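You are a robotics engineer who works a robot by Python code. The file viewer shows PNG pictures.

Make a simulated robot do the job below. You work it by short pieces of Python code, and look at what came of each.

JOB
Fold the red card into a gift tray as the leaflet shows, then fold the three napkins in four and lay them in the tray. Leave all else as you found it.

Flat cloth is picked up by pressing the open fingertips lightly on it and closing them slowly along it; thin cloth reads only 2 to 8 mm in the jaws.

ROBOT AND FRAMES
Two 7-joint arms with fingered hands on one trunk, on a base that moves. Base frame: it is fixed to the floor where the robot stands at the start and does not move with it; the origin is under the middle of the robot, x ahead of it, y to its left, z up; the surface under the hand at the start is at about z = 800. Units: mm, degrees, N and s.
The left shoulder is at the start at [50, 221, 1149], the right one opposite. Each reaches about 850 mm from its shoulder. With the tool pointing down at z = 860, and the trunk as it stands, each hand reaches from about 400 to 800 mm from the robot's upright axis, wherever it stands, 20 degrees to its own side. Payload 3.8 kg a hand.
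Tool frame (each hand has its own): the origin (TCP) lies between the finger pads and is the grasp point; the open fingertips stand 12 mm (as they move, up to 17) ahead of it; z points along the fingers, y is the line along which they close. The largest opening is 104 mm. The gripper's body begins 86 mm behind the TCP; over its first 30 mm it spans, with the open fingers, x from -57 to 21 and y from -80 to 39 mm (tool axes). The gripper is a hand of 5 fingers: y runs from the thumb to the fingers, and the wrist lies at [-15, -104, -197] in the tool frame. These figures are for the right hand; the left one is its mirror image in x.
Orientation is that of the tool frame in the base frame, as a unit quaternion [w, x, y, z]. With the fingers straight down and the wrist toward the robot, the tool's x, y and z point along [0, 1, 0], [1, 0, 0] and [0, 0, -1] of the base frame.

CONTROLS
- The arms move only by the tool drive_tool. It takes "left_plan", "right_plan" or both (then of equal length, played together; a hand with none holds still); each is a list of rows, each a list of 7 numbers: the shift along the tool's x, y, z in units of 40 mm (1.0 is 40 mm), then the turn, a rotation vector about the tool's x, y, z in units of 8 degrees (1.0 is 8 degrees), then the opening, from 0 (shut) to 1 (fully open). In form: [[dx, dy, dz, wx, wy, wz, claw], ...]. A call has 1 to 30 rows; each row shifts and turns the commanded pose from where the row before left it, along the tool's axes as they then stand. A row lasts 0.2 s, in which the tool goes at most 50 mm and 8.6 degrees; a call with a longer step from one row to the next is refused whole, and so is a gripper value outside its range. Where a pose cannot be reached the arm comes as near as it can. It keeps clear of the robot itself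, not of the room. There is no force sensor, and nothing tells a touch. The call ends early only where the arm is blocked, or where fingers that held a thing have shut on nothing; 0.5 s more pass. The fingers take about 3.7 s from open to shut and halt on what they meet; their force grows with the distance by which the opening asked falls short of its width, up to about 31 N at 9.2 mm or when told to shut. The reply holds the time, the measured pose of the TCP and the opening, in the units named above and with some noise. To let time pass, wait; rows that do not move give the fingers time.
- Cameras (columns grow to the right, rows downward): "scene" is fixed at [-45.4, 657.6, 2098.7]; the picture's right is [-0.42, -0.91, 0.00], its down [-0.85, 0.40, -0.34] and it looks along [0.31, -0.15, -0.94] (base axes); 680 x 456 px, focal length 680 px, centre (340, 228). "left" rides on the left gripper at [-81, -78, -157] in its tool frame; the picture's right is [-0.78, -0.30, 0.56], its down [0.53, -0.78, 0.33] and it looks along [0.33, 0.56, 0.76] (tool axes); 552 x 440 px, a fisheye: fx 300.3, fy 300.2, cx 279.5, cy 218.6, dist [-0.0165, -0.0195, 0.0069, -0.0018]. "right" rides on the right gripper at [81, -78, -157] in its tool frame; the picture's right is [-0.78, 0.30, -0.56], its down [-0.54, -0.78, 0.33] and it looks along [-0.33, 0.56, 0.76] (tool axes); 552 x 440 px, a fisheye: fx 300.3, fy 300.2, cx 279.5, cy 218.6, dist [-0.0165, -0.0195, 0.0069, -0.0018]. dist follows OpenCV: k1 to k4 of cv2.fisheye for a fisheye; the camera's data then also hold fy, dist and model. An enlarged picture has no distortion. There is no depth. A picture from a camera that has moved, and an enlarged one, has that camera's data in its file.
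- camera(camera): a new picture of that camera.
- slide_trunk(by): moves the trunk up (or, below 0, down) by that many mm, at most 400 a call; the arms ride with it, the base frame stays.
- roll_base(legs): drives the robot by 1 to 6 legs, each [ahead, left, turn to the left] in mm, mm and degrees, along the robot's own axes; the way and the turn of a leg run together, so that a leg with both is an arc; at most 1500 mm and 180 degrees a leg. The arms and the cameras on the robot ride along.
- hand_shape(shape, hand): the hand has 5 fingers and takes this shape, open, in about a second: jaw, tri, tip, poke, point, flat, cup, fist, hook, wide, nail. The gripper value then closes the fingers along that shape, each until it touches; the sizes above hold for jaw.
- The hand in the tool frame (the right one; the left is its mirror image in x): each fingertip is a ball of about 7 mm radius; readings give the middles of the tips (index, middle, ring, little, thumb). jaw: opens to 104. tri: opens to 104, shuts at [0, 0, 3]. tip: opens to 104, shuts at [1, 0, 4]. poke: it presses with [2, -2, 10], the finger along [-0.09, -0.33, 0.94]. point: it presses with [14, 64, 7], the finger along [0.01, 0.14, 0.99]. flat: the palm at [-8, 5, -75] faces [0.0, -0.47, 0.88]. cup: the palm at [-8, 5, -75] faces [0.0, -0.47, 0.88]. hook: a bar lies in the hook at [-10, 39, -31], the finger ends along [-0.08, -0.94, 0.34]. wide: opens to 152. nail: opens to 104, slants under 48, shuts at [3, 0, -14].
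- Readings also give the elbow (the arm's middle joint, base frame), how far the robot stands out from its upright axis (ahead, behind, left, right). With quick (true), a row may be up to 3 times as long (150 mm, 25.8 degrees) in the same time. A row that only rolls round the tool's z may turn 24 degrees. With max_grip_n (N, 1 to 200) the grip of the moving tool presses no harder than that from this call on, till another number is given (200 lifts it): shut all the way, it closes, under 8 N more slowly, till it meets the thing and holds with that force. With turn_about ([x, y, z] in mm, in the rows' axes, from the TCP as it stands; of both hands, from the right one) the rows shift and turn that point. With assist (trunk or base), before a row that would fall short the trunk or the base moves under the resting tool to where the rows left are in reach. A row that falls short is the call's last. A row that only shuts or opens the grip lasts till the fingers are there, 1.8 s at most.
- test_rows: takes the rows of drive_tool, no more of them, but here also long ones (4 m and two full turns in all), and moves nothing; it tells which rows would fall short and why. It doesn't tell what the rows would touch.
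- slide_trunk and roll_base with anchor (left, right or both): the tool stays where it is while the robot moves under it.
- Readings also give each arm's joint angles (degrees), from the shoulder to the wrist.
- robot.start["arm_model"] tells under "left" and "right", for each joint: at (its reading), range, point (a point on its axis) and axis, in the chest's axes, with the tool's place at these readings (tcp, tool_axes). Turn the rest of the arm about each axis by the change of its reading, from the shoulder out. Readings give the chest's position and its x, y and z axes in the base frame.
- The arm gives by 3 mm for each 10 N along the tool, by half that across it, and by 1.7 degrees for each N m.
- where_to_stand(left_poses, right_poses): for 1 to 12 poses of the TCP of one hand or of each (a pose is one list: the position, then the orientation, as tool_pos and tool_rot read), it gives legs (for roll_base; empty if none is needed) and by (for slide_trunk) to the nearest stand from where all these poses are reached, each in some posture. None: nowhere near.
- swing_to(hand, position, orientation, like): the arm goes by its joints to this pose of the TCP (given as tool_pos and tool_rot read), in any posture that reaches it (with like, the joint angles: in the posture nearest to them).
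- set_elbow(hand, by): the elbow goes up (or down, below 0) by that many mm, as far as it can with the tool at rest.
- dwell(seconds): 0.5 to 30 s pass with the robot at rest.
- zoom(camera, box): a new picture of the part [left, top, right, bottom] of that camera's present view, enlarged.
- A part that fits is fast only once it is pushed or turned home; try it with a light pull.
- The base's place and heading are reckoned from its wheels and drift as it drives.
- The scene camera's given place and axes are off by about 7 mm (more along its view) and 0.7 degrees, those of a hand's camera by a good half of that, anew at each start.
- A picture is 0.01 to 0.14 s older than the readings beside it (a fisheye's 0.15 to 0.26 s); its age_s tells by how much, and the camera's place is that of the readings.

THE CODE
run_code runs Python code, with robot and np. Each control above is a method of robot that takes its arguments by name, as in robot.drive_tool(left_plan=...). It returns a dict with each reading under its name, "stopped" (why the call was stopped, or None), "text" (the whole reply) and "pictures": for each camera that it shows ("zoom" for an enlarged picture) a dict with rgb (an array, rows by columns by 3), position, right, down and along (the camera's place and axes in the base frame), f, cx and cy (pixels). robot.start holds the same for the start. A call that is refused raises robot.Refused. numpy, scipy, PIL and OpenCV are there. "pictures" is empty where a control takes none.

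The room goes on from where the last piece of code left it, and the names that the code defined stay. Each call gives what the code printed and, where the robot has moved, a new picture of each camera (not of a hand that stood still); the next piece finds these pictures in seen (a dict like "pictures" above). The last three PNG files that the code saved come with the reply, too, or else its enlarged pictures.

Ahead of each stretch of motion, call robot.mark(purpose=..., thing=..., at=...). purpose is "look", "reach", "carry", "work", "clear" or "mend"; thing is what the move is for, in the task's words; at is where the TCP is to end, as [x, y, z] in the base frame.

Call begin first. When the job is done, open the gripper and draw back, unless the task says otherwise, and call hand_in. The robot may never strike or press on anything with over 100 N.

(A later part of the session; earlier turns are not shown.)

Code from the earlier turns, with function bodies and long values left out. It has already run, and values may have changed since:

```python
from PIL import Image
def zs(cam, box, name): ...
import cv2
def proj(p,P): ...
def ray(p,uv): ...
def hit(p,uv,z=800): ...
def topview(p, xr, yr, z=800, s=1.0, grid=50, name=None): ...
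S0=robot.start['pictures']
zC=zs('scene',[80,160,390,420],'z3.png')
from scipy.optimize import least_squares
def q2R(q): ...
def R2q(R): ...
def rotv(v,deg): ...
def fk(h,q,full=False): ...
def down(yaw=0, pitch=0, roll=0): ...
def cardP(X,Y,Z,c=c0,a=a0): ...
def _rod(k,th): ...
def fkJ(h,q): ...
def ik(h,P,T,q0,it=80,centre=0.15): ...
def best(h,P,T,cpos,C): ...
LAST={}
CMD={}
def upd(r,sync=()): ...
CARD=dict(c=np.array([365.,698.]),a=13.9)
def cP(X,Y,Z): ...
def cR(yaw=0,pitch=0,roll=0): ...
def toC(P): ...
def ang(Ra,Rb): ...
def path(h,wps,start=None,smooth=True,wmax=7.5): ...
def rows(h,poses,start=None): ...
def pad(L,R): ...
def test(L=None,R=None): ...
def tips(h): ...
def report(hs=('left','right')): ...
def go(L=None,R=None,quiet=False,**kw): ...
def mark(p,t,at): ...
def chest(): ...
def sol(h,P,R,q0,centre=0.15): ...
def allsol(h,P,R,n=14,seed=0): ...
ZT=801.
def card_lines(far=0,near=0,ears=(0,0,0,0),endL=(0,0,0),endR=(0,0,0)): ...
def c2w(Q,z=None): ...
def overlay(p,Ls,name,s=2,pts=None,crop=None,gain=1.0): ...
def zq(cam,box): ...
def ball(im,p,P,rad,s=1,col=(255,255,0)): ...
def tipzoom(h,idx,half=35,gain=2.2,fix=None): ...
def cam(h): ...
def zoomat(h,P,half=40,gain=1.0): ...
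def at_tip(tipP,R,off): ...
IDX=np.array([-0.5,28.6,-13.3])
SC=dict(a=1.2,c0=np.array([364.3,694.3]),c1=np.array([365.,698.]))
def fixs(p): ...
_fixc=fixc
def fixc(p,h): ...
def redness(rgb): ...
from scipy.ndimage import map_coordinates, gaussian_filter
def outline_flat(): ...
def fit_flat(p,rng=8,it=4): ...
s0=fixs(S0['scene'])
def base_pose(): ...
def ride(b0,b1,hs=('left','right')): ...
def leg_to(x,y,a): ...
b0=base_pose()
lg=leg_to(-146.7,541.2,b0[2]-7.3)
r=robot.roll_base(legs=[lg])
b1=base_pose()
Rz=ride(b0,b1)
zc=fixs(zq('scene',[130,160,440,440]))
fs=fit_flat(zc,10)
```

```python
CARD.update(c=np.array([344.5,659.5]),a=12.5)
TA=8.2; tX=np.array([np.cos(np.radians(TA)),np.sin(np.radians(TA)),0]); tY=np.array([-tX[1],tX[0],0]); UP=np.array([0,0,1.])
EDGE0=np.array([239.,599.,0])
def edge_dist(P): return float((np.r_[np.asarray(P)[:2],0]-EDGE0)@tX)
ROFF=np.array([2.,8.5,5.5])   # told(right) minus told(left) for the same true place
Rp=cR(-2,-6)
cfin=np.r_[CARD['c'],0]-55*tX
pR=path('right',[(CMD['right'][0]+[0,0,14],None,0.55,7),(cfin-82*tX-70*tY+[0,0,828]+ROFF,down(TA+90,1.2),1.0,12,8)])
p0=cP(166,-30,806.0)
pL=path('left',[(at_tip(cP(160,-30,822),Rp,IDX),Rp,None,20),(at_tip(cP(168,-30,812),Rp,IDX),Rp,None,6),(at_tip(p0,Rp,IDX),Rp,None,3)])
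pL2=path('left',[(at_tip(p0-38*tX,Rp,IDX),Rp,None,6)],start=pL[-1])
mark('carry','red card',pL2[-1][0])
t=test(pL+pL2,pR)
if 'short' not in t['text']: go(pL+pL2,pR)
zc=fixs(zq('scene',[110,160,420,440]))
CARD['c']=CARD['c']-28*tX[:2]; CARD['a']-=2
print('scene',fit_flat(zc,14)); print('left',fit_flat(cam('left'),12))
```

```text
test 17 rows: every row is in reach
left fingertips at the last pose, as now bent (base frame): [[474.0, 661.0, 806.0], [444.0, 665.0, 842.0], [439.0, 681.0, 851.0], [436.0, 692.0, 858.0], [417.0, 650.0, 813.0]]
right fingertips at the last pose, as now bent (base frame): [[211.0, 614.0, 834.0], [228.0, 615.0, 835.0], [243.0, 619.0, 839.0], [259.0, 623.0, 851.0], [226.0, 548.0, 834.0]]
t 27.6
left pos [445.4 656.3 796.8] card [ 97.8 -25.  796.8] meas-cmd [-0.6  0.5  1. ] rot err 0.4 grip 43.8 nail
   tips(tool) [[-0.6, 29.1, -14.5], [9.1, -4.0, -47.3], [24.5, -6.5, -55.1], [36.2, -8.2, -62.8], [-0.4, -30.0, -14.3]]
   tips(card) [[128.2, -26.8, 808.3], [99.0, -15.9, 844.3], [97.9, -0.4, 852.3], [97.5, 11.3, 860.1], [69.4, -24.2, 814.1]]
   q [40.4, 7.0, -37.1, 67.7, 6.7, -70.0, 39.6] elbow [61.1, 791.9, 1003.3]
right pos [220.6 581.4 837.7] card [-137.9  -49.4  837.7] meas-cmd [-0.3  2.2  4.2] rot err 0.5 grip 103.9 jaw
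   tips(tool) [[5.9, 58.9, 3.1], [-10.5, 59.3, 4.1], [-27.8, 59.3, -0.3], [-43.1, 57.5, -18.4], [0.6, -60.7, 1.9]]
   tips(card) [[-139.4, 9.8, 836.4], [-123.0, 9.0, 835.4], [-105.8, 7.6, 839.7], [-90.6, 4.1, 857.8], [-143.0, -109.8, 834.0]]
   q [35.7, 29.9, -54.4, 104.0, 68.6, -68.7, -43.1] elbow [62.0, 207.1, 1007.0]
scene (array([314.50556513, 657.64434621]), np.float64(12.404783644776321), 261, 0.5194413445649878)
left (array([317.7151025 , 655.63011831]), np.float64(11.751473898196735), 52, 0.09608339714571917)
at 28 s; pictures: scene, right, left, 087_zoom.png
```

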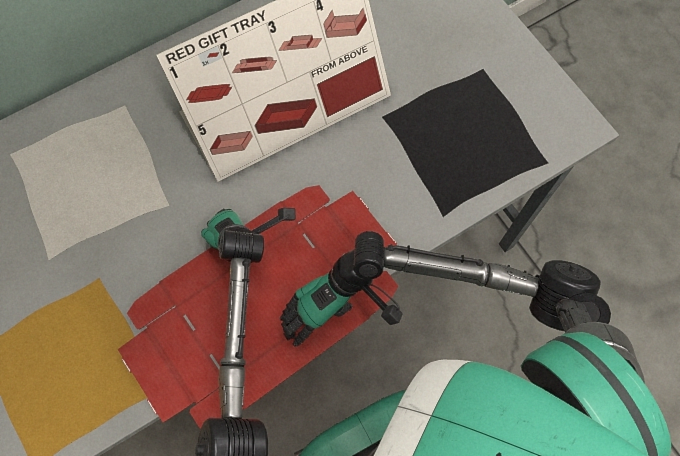

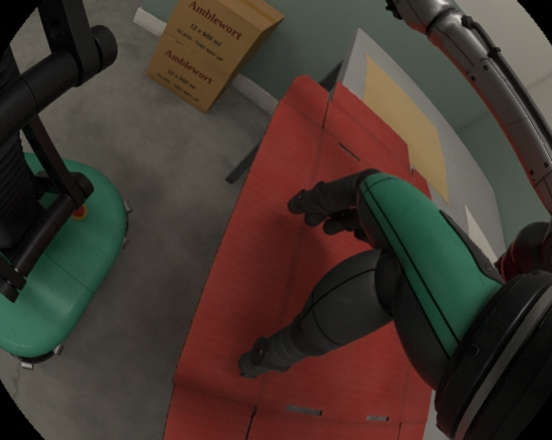

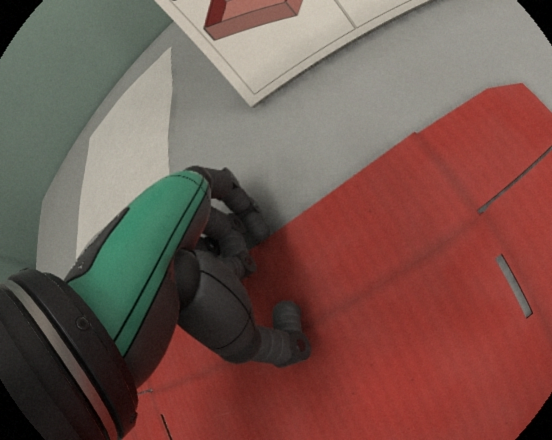

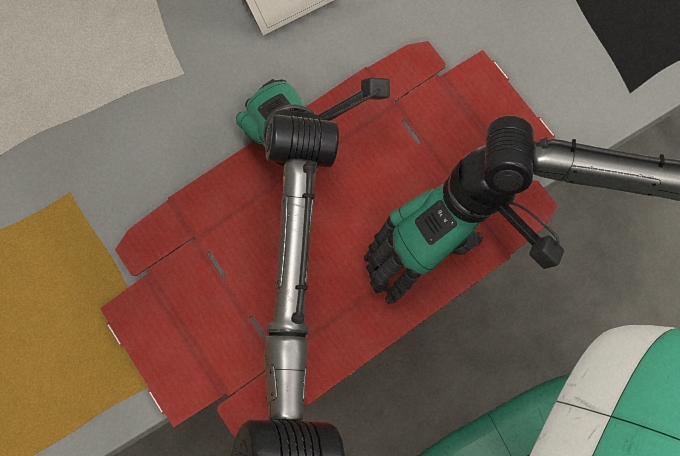

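```python
upd(LAST,('right',)); CMD['right']=(CMD['right'][0],q2R(LAST['right_tool_rot']))
CMD['left']=(CMD['left'][0]+[-1.0,1.0,-0.6],CMD['left'][1])
CARD.update(c=np.array([317.3,656.2]),a=12.0)
cX=cP(1,0,0)-cP(0,0,0); cY=cP(0,1,0)-cP(0,0,0)
pL=path('left',[(CMD['left'][0]-29*cX-12.5*cY+[0,0,0.7],None,None,6)])
mark('carry','red card',pL[-1][0]); go(pL)
zc=fixs(zq('scene',[110,160,420,440]))
CARD['c']=CARD['c']-27*tX[:2]; CARD['a']-=3.5
fs=fit_flat(zc,14); print('scene',fs); print('left',fit_flat(cam('left'),12));print('right',fit_flat(cam('right'),14))
topview(zc,(100,560),(320,1000),s=1.8,grid=50,name='z2.png')
```

```text
t 29.3
left pos [418.5 638.4 796.5] card [ 95.3 -38.5 796.5] meas-cmd [-0.8 -0.1  0.6] rot err 0.2 grip 43.4 nail
   tips(tool) [[-0.6, 29.1, -14.5], [9.1, -4.0, -47.3], [24.5, -6.5, -55.1], [36.2, -8.2, -62.8], [-0.4, -30.0, -14.3]]
   tips(card) [[125.7, -40.0, 807.9], [96.5, -29.4, 844.0], [95.3, -14.0, 852.0], [94.8, -2.3, 859.8], [67.0, -38.0, 813.9]]
   q [36.3, 7.5, -38.2, 75.0, 4.5, -73.7, 42.3] elbow [44.0, 793.9, 990.4]
scene (array([287.42317091, 650.97779406]), np.float64(8.346440971492955), 261, 0.5367258033971484)
left (array([290.26000646, 648.45101873]), np.float64(7.633770366288112), 53, 0.06588657775581484)
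right (array([288.15826828, 674.96500341]), np.float64(8.059765626390368), 127, 0.5030305733203577)
at 29 s; pictures: scene, left, z2.png
```

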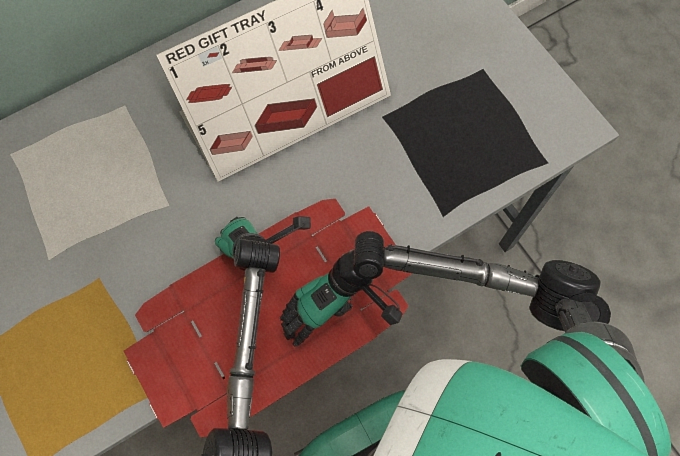

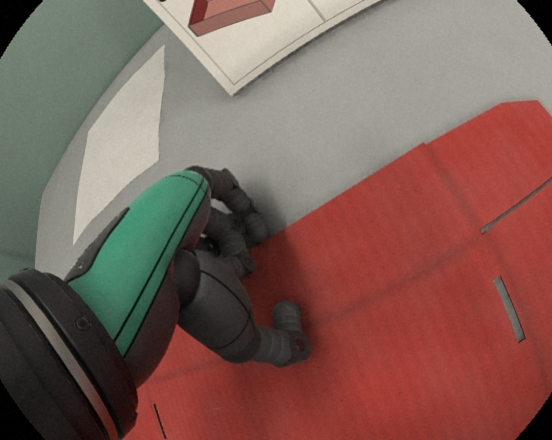

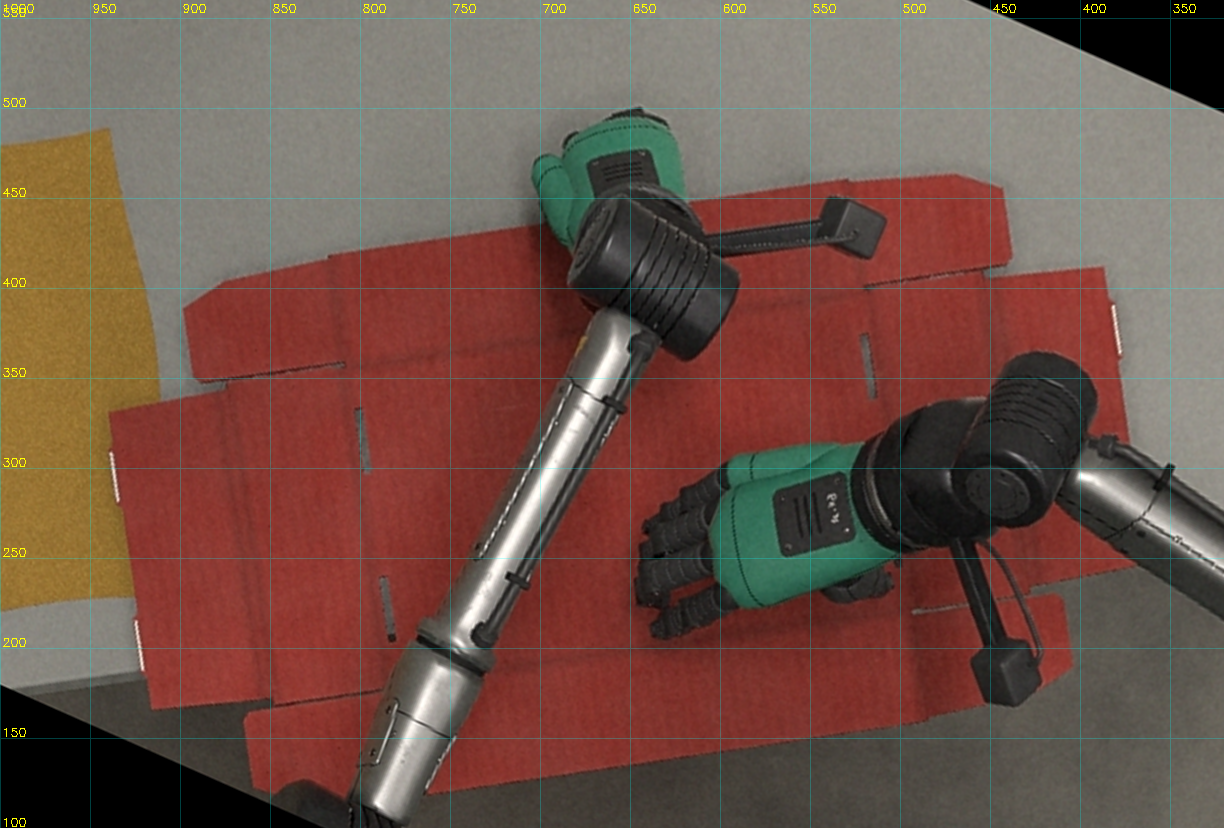

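```python
CARD.update(c=np.array([290.,648.7]),a=8.0)
ROFF=np.array([1.,8.5,5.5])
def cPR(X,Y,Z): return cP(X,Y,Z)+ROFF
Rs=cR(-5,-24)
pL=path('left',[(at_tip(cP(170,-15,813),Rp,IDX),Rp,None,12),(at_tip(cP(172,55,811),Rs,IDX),Rs,None,18)])
Rlev=rotv(cP(0,1,0)-cP(0,0,0),-18)@cR(87.5,0.8)
RI=np.array([5.9,58.9,3.1]); RT=np.array([0.6,-60.2,1.9]); RM=np.array([-10.5,59.3,4.1])
Pl=at_tip(cPR(-83,-50,797+1.5+7),Rlev,(RI+RT)/2)
for v in(RI,RM,RT): print(toC(Pl+Rlev@v-ROFF))
pR=path('right',[(Pl+[0,0,6],Rlev,None,6,6),(Pl+[0,0,-1],Rlev,None,2.5)])
mark('work','red card (tip its far side up)',Pl)
t=test(pL,pR)
if 'short' not in t['text']: go(pL,pR)
overlay(cam('left'),card_lines(),'z1.png')
```

```text
[-83.1   9.6 805.7]
[-67.2   9.3 809.8]
[ -82.9 -109.6  805.3]
test 9 rows: every row is in reach
left fingertips at the last pose, as now bent (base frame): [[453.0, 726.0, 811.0], [435.0, 735.0, 855.0], [435.0, 751.0, 864.0], [437.0, 762.0, 870.0], [399.0, 723.0, 836.0]]
right fingertips at the last pose, as now bent (base frame): [[208.0, 655.0, 810.0], [225.0, 657.0, 814.0], [239.0, 659.0, 824.0], [248.0, 657.0, 846.0], [225.0, 538.0, 810.0]]
t 31.6
left pos [420.1 725.9 810.4] card [139.6  58.3 810.4] meas-cmd [-1.1 -0.1 -0.1] rot err 0.3 grip 43.8 nail
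   tips(tool) [[-0.6, 29.1, -14.5], [9.1, -4.0, -47.3], [24.5, -6.5, -55.1], [36.2, -8.2, -62.8], [-0.4, -30.0, -14.3]]
   tips(card) [[171.9, 54.8, 811.8], [156.0, 66.1, 855.2], [158.3, 81.4, 863.3], [161.0, 92.9, 871.0], [118.1, 60.0, 835.7]]
   q [47.3, 10.7, -30.4, 59.3, 23.9, -82.7, 18.5] elbow [84.1, 816.0, 1031.0]
right pos [218.7 597.6 814.1] card [-77.7 -40.7 814.1] meas-cmd [0.7 0.7 0.7] rot err 0.1 grip 99.0 jaw
   tips(tool) [[5.9, 58.9, 3.1], [-10.5, 59.3, 4.1], [-27.8, 59.3, -0.3], [-43.1, 57.5, -18.4], [0.6, -60.7, 1.9]]
   tips(card) [[-80.2, 18.5, 811.0], [-64.3, 18.2, 815.1], [-49.3, 17.4, 824.7], [-40.4, 14.6, 846.6], [-79.9, -101.3, 810.4]]
   q [27.9, 32.6, -58.6, 112.7, 44.8, -54.5, -38.7] elbow [27.9, 193.0, 993.0]
at 32 s; pictures: scene, right, left, z1.png
```

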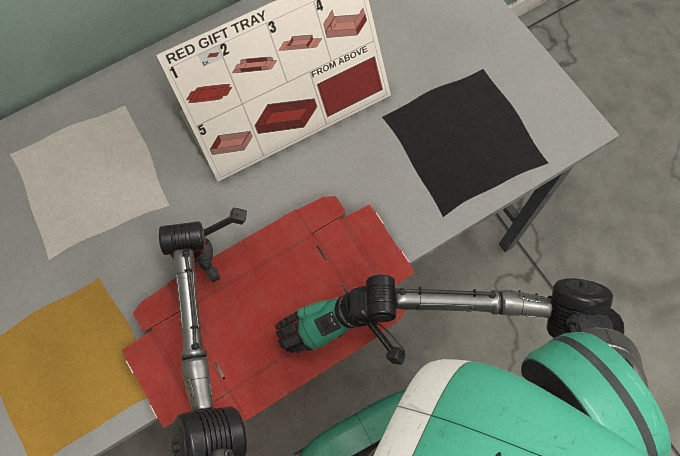

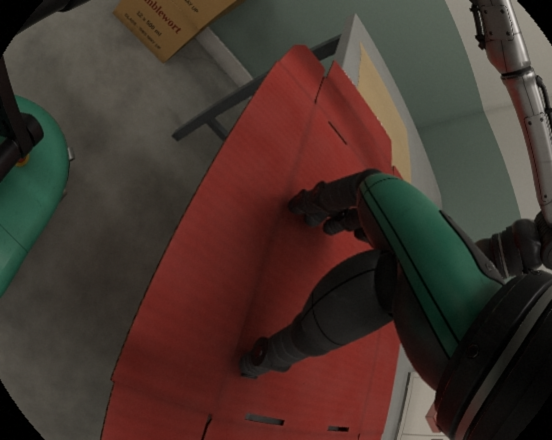

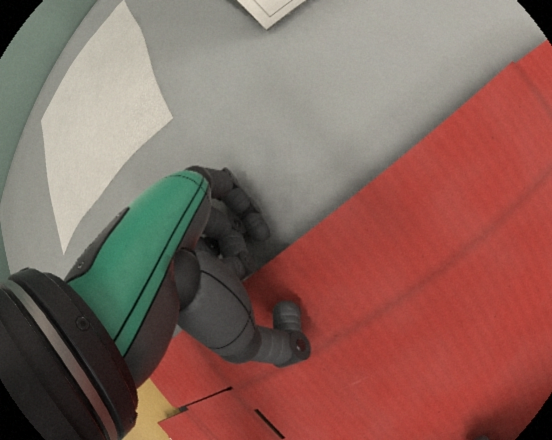

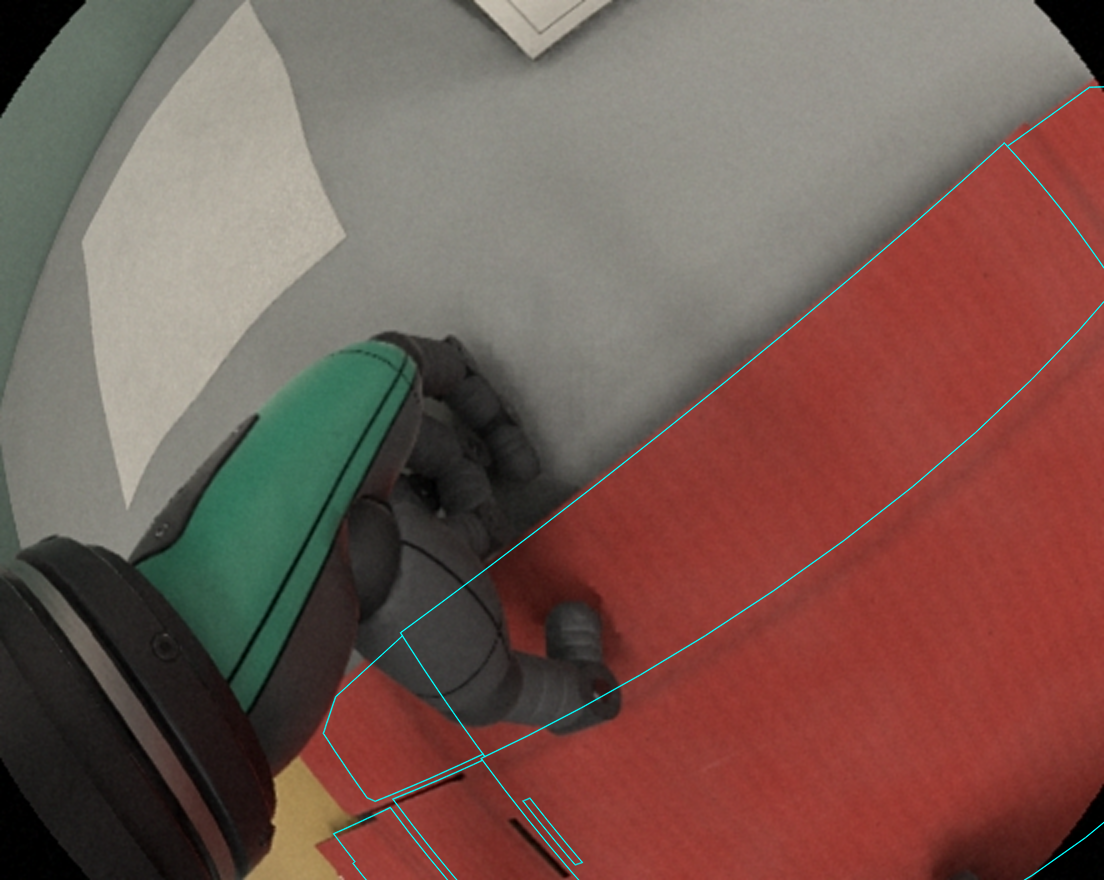

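```python
ZT=798.5
def tilt(Ls,th,X0=-61):
    R=rotv([0,1,0],-th); return [(L-[X0,0,0])@R.T+[X0,0,0] for L in Ls]
pl=cam('left')
for th in(0,2,3,4,5,6,7,8):
    Q=tilt([np.array([[152,-146,0],[90.5,146,0],[82.8,279,0],[152,146,0.]])],th)[0]
    print(th,np.round(proj(pl,c2w(Q))*2).tolist(),round(Q[0,2],1))
overlay(pl,tilt(card_lines(),5),'z1.png')
```

```text
0 [[1002.0, 146.0], [487.0, 753.0], [336.0, 831.0], [404.0, 631.0]] 0.0
2 [[1008.0, 137.0], [481.0, 759.0], [330.0, 835.0], [393.0, 636.0]] 7.4
3 [[1011.0, 132.0], [478.0, 762.0], [328.0, 837.0], [387.0, 639.0]] 11.1
4 [[1014.0, 128.0], [475.0, 766.0], [325.0, 840.0], [382.0, 642.0]] 14.9
5 [[1018.0, 124.0], [472.0, 769.0], [322.0, 842.0], [376.0, 645.0]] 18.6
6 [[1022.0, 119.0], [469.0, 772.0], [319.0, 844.0], [371.0, 648.0]] 22.3
7 [[1026.0, 115.0], [466.0, 776.0], [317.0, 847.0], [365.0, 652.0]] 26.0
8 [[1030.0, 111.0], [463.0, 780.0], [314.0, 849.0], [360.0, 656.0]] 29.6
at 32 s; pictures: z1.png
```

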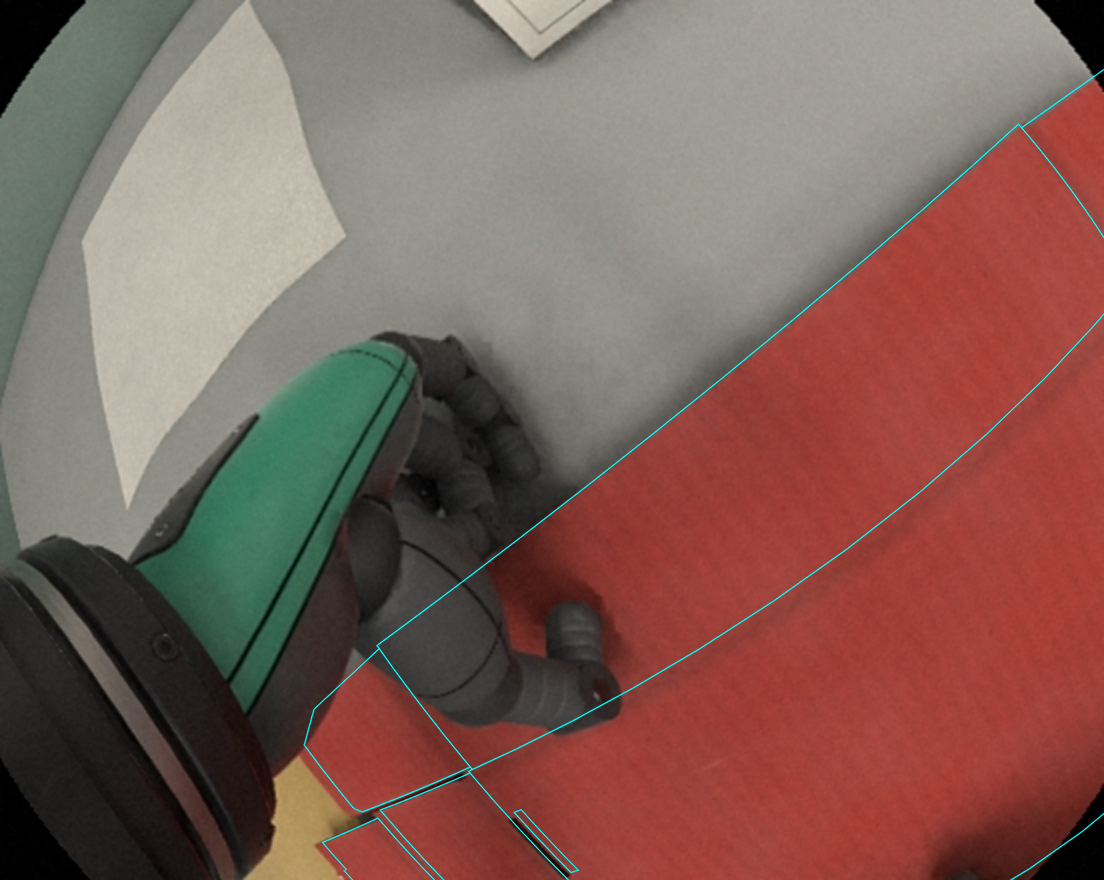

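```python
IDX=np.array([-0.6,29.0,-14.0])
pL=path('left',[(at_tip(cP(164,55,809.5),Rs,IDX),Rs,None,5),(at_tip(cP(140,55,809.5),Rs,IDX),Rs,None,6)])
pR=path('right',[(CMD['right'][0]+[0,0,-0.5],None,None,1)])
mark('reach','red card (far long wall)',pL[-1][0]); go(pL,pR)
overlay(cam('left'),tilt(card_lines(),6),'z1.png')
```

```text
t 33.4
left pos [388.8 722.3 808.6] card [108.1  59.1 808.6] meas-cmd [-0.   0.7  0.1] rot err 0.3 grip 46.2 nail
   tips(tool) [[-0.5, 30.4, -12.5], [8.8, -3.2, -47.1], [24.5, -6.5, -55.1], [36.2, -8.2, -62.8], [-0.4, -30.0, -14.3]]
   tips(card) [[140.8, 55.7, 807.5], [125.2, 66.3, 852.9], [126.9, 81.9, 861.6], [129.5, 93.3, 869.4], [86.6, 60.5, 834.0]]
   q [41.5, 14.5, -31.7, 70.7, 24.6, -86.1, 22.5] elbow [59.8, 832.9, 1011.9]
right pos [217.7 598.3 815. ] card [-78.6 -39.8 815. ] meas-cmd [-0.3  1.4  2.1] rot err 0.3 grip 94.1 jaw
   tips(tool) [[5.7, 55.6, 3.8], [-10.5, 59.3, 4.1], [-27.8, 59.3, -0.3], [-43.1, 57.5, -18.4], [0.9, -59.3, 1.1]]
   tips(card) [[-81.0, 16.0, 811.3], [-65.4, 19.0, 816.1], [-50.3, 18.2, 825.7], [-41.5, 15.5, 847.6], [-81.1, -99.0, 811.9]]
   q [27.9, 32.6, -58.7, 112.7, 45.0, -54.4, -38.8] elbow [27.9, 193.0, 993.0]
at 33 s; pictures: scene, right, left, z1.png
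```

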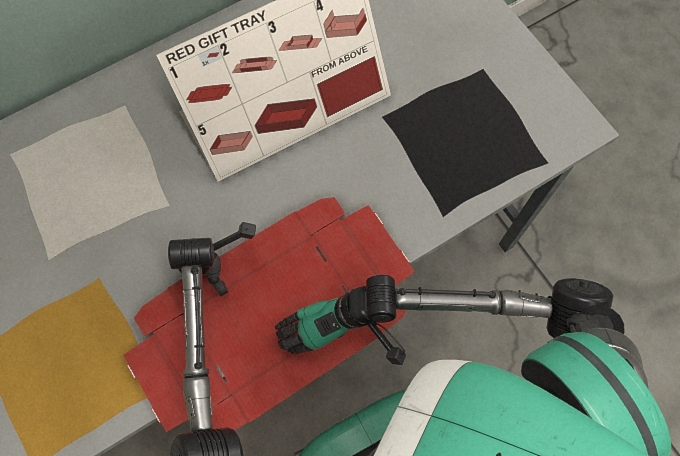

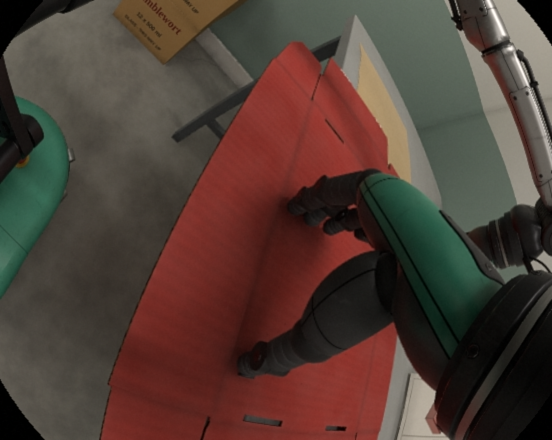

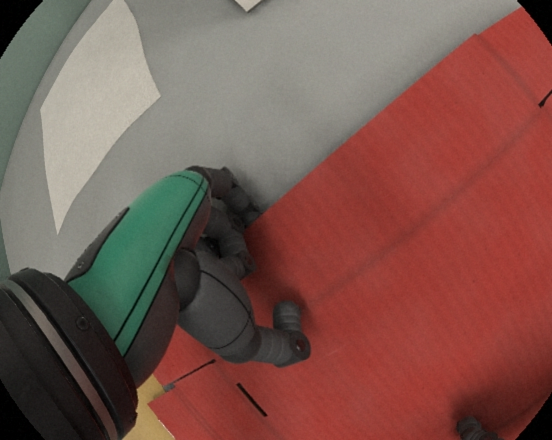

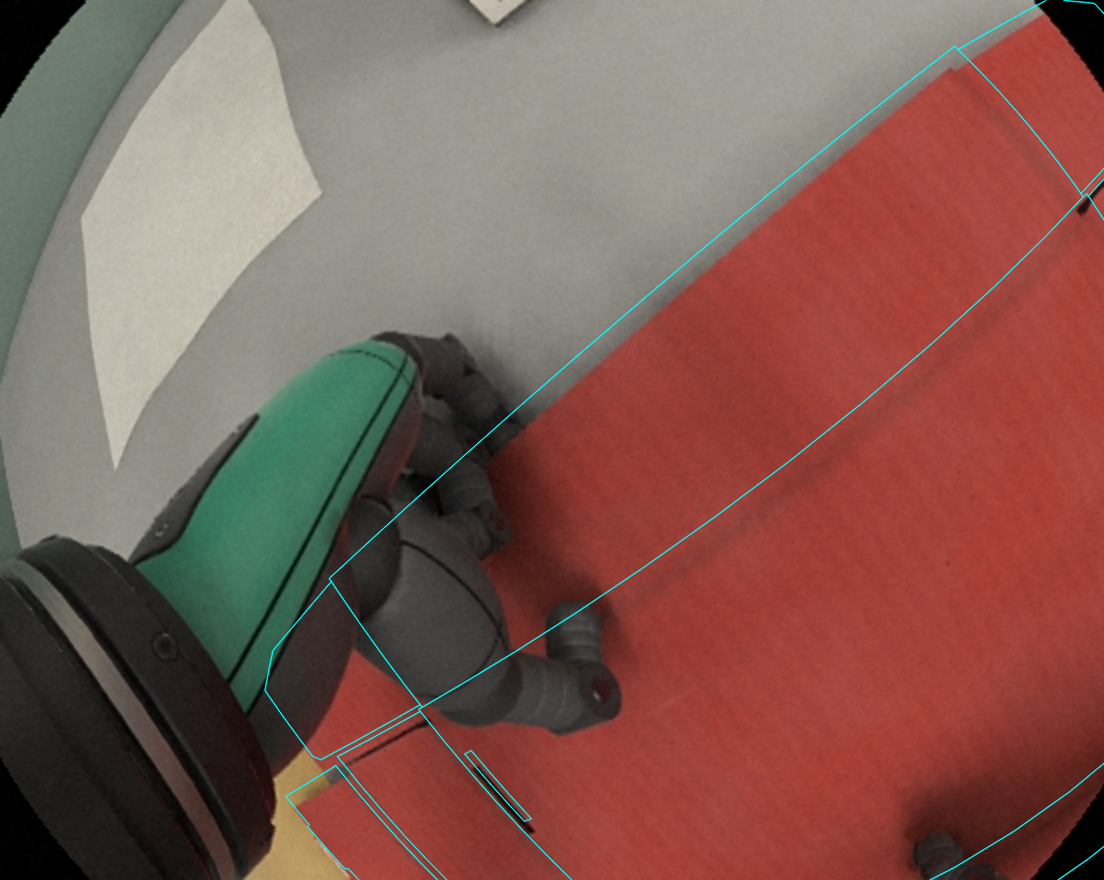

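```python
T=tips('left')
z=zoomat('left',T[0],half=45,gain=1.6); im=z['rgb'].copy(); ball(im,z,T[0],7)
z2=zoomat('left',T[4],half=45,gain=1.6)
z3=zoomat('right',tips('right')[0],half=45,gain=1.8)
Image.fromarray(np.hstack([im,z2['rgb'],z3['rgb']])).save('z1.png')
zc=fixs(zq('scene',[110,160,420,440]))
overlay(zc,tilt(card_lines(),6),'z2.png')
overlay(cam('right'),tilt(card_lines(),6),'z3.png',gain=1.6)
```

```text
at 37 s; pictures: z1.png, z2.png, z3.png
```

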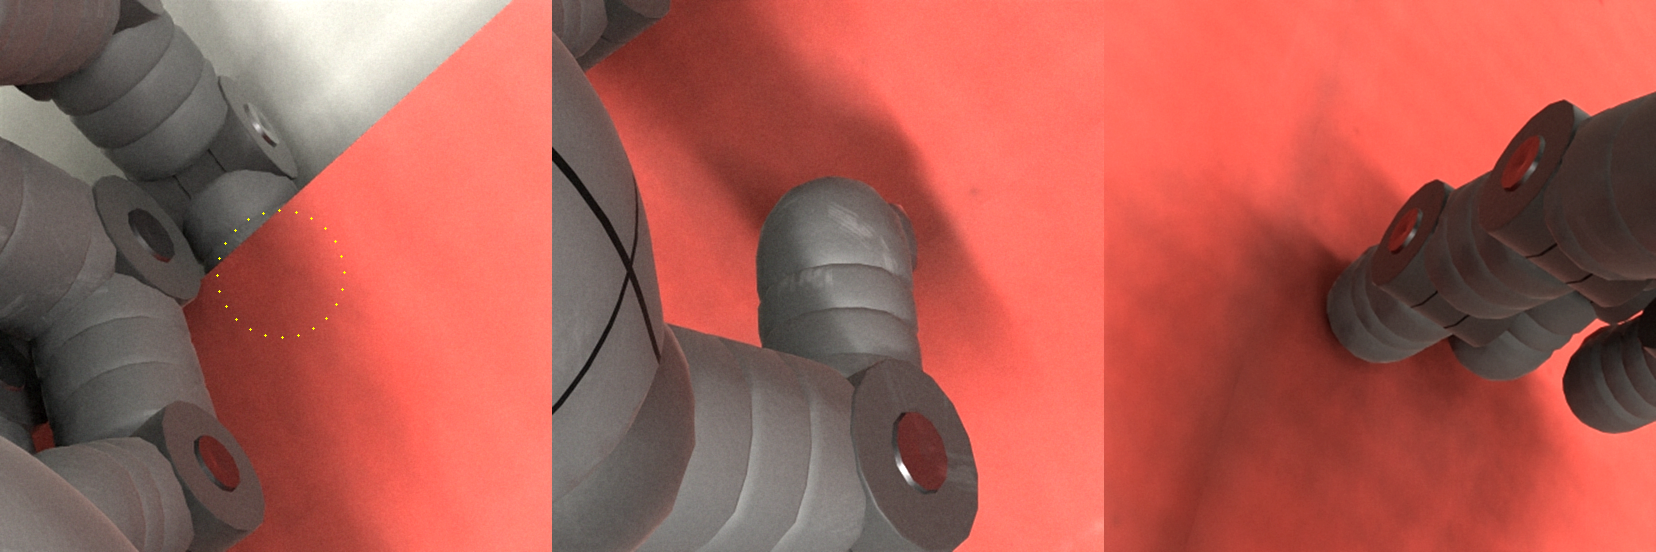

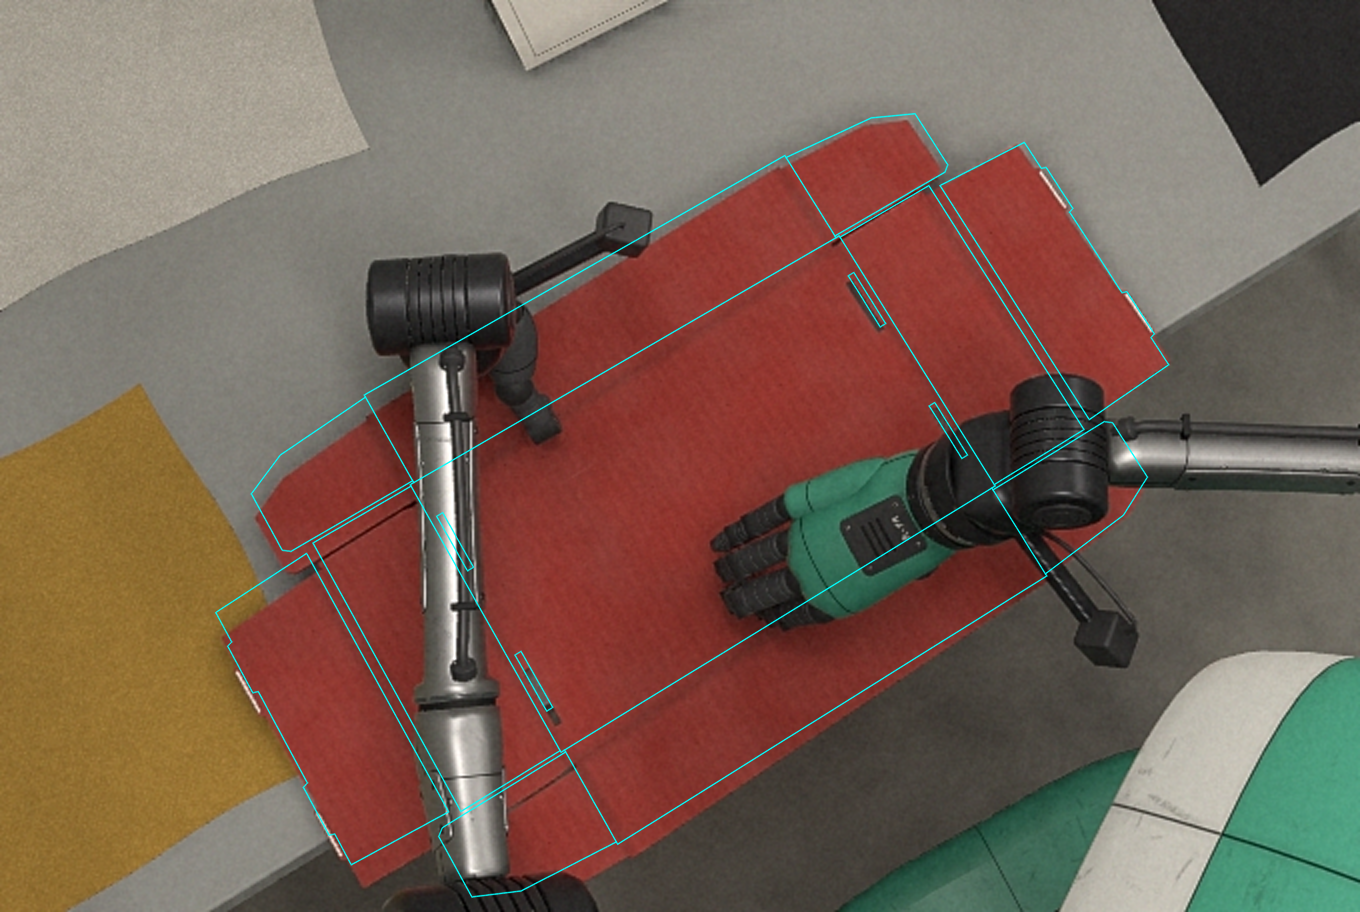

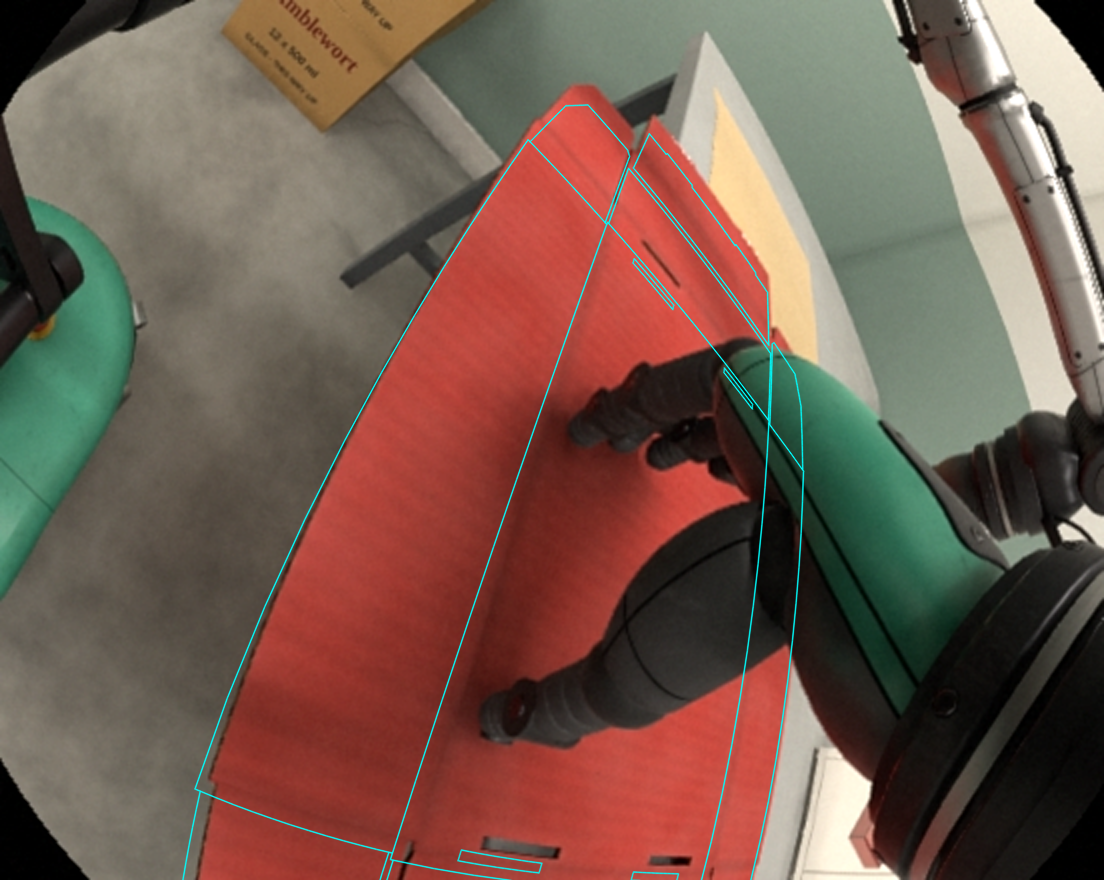

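```python
CARD.update(c=np.array([285.,648.5]),a=10.0)
Rhold=cR(90,1.2)
Ph=at_tip(cPR(-3,-62,797+1.5+7),Rhold,(RM+RT)/2)
print(toC(Ph))
pR=path('right',[(CMD['right'][0]+[0,0,8],None,None,4),(Ph+[-20,0,24],Rhold,None,15),(Ph+[0,0,16],None,None,10),(Ph+[0,0,-3],None,None,4)])
pL=path('left',[(CMD['left'][0]+[0,0,2],None,None,1),(None,None,None,1,len(pR)-7),(at_tip(cP(138,56,813),Rs,IDX),None,None,1.5,5)],smooth=False)
mark('reach','red card (floor, to steady it)',Ph)
t=test(pL,pR)
if 'short' not in t['text']: go(pL,pR)
zc=fixs(zq('scene',[110,160,420,440]))
overlay(zc,card_lines(far=25),'z2.png')
overlay(cam('left'),card_lines(far=25),'z1.png')
```

```text
[ -5.5 -53.4 814. ]
test 17 rows: every row is in reach
left fingertips at the last pose, as now bent (base frame): [[410.0, 727.0, 813.0], [393.0, 736.0, 857.0], [393.0, 752.0, 865.0], [394.0, 763.0, 872.0], [357.0, 724.0, 838.0]]
right fingertips at the last pose, as now bent (base frame): [[275.0, 643.0, 807.0], [290.0, 655.0, 809.0], [307.0, 659.0, 813.0], [322.0, 658.0, 832.0], [299.0, 540.0, 808.0]]
t 40.8
left pos [378.3 726.4 811.2] card [105.4  60.5 811.2] meas-cmd [-0.7 -0.1 -0.8] rot err 0.5 grip 45.1 nail
   tips(tool) [[-0.8, 31.8, -14.0], [8.0, -2.9, -47.2], [24.5, -6.5, -55.1], [36.2, -8.2, -62.8], [-0.4, -30.0, -14.3]]
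   tips(card) [[139.8, 55.4, 810.7], [123.2, 66.3, 855.4], [125.2, 82.6, 864.1], [128.3, 94.0, 871.8], [84.2, 62.7, 836.7]]
   q [39.7, 15.9, -31.1, 74.1, 25.0, -87.6, 22.7] elbow [52.0, 839.8, 1008.1]
right pos [288.7 596.4 818.6] card [ -5.4 -52.  818.6] meas-cmd [-0.2  1.5  7.6] rot err 1.3 grip 103.6 jaw
   tips(tool) [[5.9, 57.5, 3.3], [-10.3, 59.9, 3.8], [-27.8, 59.3, -0.3], [-43.1, 57.5, -18.4], [0.5, -59.3, 2.1]]
   tips(card) [[-11.6, 5.6, 817.5], [4.6, 8.1, 817.3], [22.0, 7.4, 821.5], [37.1, 5.0, 839.7], [-5.5, -111.1, 814.2]]
   q [42.5, 21.0, -54.2, 83.7, 73.5, -68.7, -56.1] elbow [94.1, 250.9, 1015.1]
at 41 s; pictures: scene, right, left, z2.png, z1.png
```

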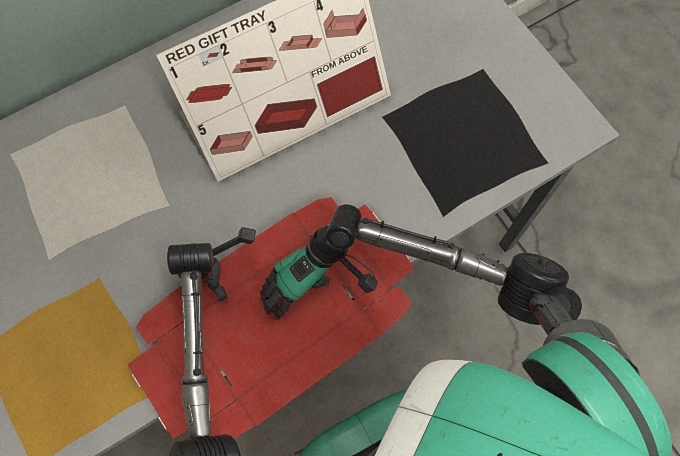

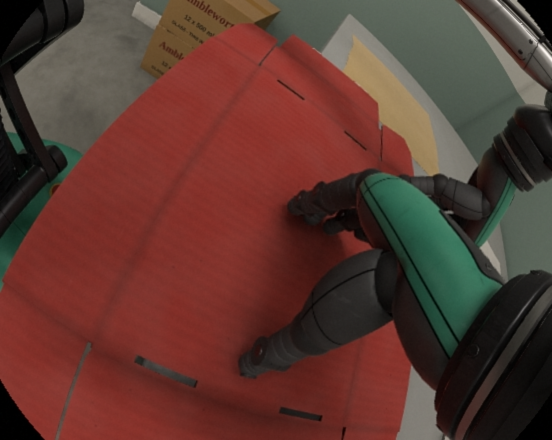

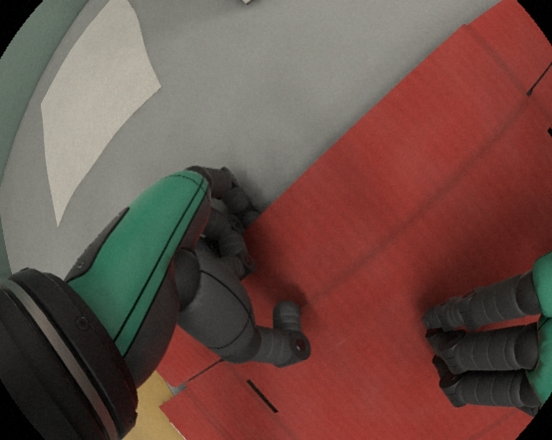

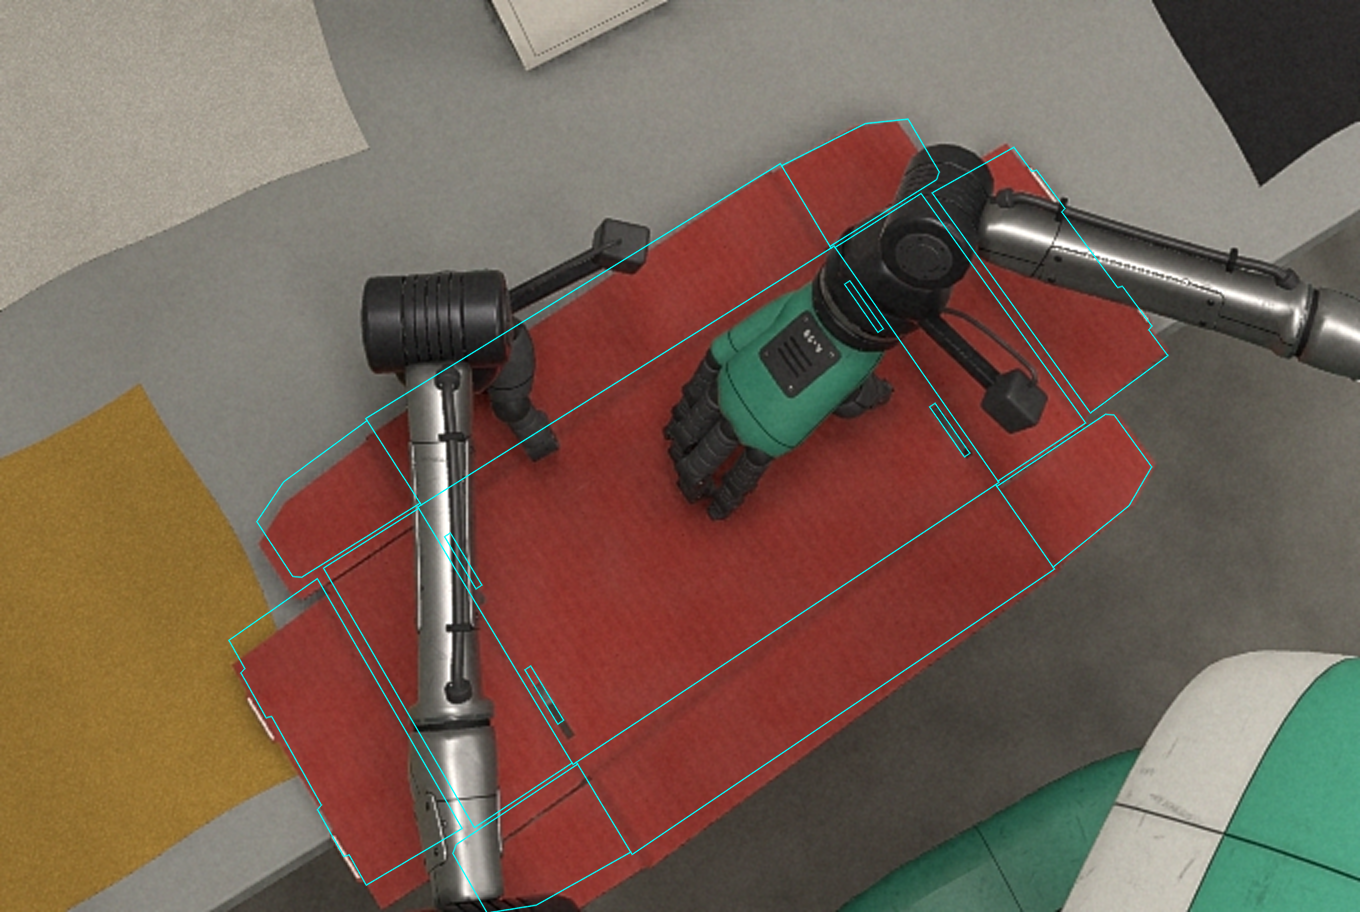

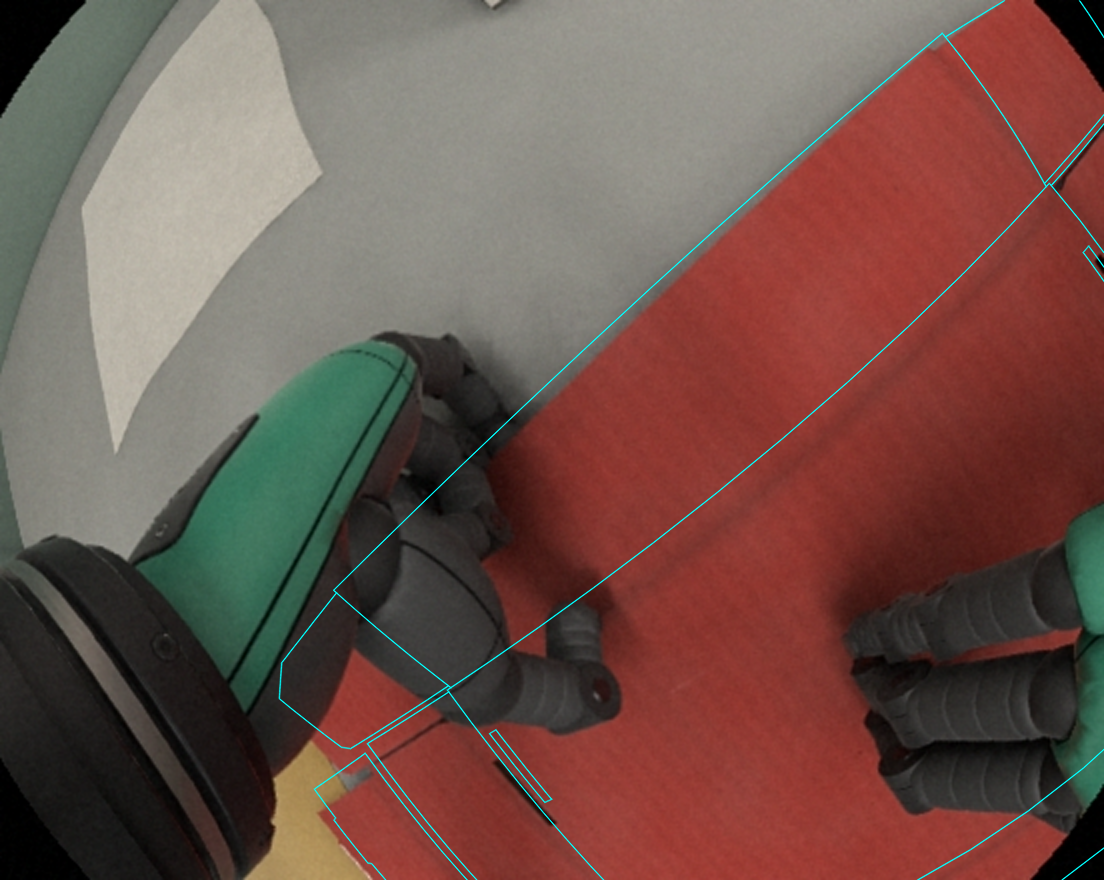

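```python
ST=dict(tilt=0.,far=0.,near=0.,eFL=0.,eFR=0.,eNL=0.,eNR=0.,L0=0.,L1=0.,L2=0.,R0=0.,R1=0.,R2=0.,dz=0.)
def lines_of(s): return card_lines(s['far'],s['near'],(s['eFL'],s['eFR'],s['eNL'],s['eNR']),(s['L0'],s['L1'],s['L2']),(s['R0'],s['R1'],s['R2']))
def world_lines(s):
    a=np.radians(s['a']); Rz=np.array([[np.cos(a),-np.sin(a),0],[np.sin(a),np.cos(a),0],[0,0,1]]); out=[]
    Rt=rotv(tY,-s['tilt']) if s['tilt'] else np.eye(3); o=EDGE0+[0,0,ZT]
    for L in lines_of(s):
        W=L@Rz.T+[s['x'],s['y'],ZT+s['dz']]; out.append((W-o)@Rt.T+o)
    return out
def state(**k):
    s=dict(ST); s.update(x=CARD['c'][0],y=CARD['c'][1],a=CARD['a']); s.update(k); return s
SOFF=np.array([2.7,-1.5,-2.5])
def view(h,box=None):
    p=cam(h) if box is None else fixc(zq(h,box),h)
    p['position']=np.array(p['position'])+{'scene':SOFF,'right':-ROFF,'left':0}[h]; p['name']=h; return p
def ov(p,s,name,sc=2,gain=1.0,pts=None,crop=None):
    im=cv2.resize(np.clip(p['rgb']*gain,0,255).astype(np.uint8),None,fx=sc,fy=sc,interpolation=cv2.INTER_CUBIC)
    for W in world_lines(s):
        D=np.vstack([np.linspace(W[i],W[i+1],12) for i in range(len(W)-1)]); ok=((D-p['position'])@p['along'])>5; uv=proj(p,D)*sc-.5
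        for i in range(len(uv)-1):
            if ok[i] and ok[i+1] and np.abs(uv[i:i+2]).max()<1e4: cv2.line(im,tuple(int(round(v*8)) for v in uv[i]),tuple(int(round(v*8)) for v in uv[i+1]),(0,255,255),1,cv2.LINE_AA,3)
    if pts is not None:
        for uv in proj(p,pts)*sc:
            if np.abs(uv).max()<1e4: cv2.circle(im,(int(uv[0]),int(uv[1])),3,(255,255,0),-1)
    if crop: im=im[int(crop[1]*sc):int(crop[3]*sc),int(crop[0]*sc):int(crop[2]*sc)]
    if name: Image.fromarray(im).save(name)
    return im
def samples(s):
    A=[];B=[];I=[]
    for k,W in enumerate(world_lines(s)):
        if k==0: continue
        for i in range(len(W)-1):
            n=SN.setdefault((k,i),int(np.linalg.norm(W[i+1]-W[i])//6))
            if n<2: continue
            t=(np.arange(n)+.5)/n; A.append(W[i]+np.outer(t,W[i+1]-W[i])); B.append(np.tile((W[i+1]-W[i])/np.linalg.norm(W[i+1]-W[i]),(n,1)))
    return np.vstack(A),np.vstack(B)
SN={}
def fit(views,s,free,rngs=(12,8,5,4),offs=True,verbose=True,sig=2.0):
    s=dict(s); rds=[gaussian_filter(redness(p['rgb']),0.7) for p in views]; nv=len(views); off=np.zeros((nv,3))
    for rng in rngs:
        A,B=samples(s); obs=[]
        for j,(p,rd) in enumerate(zip(views,rds)):
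            u=proj(p,A+off[j]); t=proj(p,A+off[j]+B*.5)-u; t/=np.linalg.norm(t,axis=1)[:,None]+1e-9; n=np.c_[t[:,1],-t[:,0]]
            ppm=p['f']/np.linalg.norm(A-p['position'],axis=1); ts=np.linspace(-1,1,41)[None]*rng*ppm[:,None]
            G=u[:,None]+ts[...,None]*n[:,None]; v=map_coordinates(rd,[G[...,1].ravel()-.5,G[...,0].ravel()-.5],order=1,cval=np.nan).reshape(ts.shape)
            ok=np.isfinite(v).all(1)&(((A-p['position'])@p['along'])>5); v=np.nan_to_num(v); g=np.abs(v[:,2:]-v[:,:-2]); jj=g.argmax(1)
            ok&=((v.max(1)-v.min(1))>0.3)&(v.max(1)>0.42)&(jj>0)&(jj<38)
            obs.append((np.where(ok)[0],(u+ts[np.arange(len(u)),jj+1][:,None]*n)[ok],n[ok],ppm[ok]))
        def res(x):
            q=dict(s); q.update(zip(free,x[:len(free)])); A,_=samples(q); o=x[len(free):].reshape(nv,3); r=[]
            for j,(p,(i,u,n,ppm)) in enumerate(zip(views,obs)):
                if len(i): r.append(((proj(p,A[i]+o[j])-u)*n).sum(1)/ppm)
            return np.concatenate(r+[(o*np.array([[6 if p['name']=='left' else 1] for p in views])*(1/sig if offs else 20)).ravel(),(x[:len(free)]-x0[:len(free)])*0.01])
        x0=np.r_[[s[k] for k in free],off.ravel()]
        so=least_squares(res,x0,loss='cauchy',f_scale=max(0.7,rng/6),max_nfev=25)
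        s.update(zip(free,so.x[:len(free)])); off=so.x[len(free):].reshape(nv,3)
    if verbose: print({k:round(float(s[k]),1) for k in free},'off',np.round(off,1).tolist(),'n',[len(o[0]) for o in obs],'med',round(float(np.median(np.abs(so.fun))),2))
    return s
vs=[view('left'),view('scene',[110,160,420,450]),view('right')]
s=fit(vs,state(x=280,a=12,tilt=4,far=8),['x','y','a','tilt','far'])
ov(vs[0],s,'z1.png'); ov(vs[1],s,'z2.png'); ov(vs[2],s,'z3.png',gain=1.5)
```

```text
{'x': 278.6, 'y': 658.7, 'a': 11.8, 'tilt': 2.7, 'far': 6.5} off [[-0.0, 0.0, -5.6], [0.7, -11.8, 1.7], [-0.0, -10.2, 4.2]] n [74, 241, 175] med 0.4
at 41 s; pictures: z1.png, z2.png, z3.png
```

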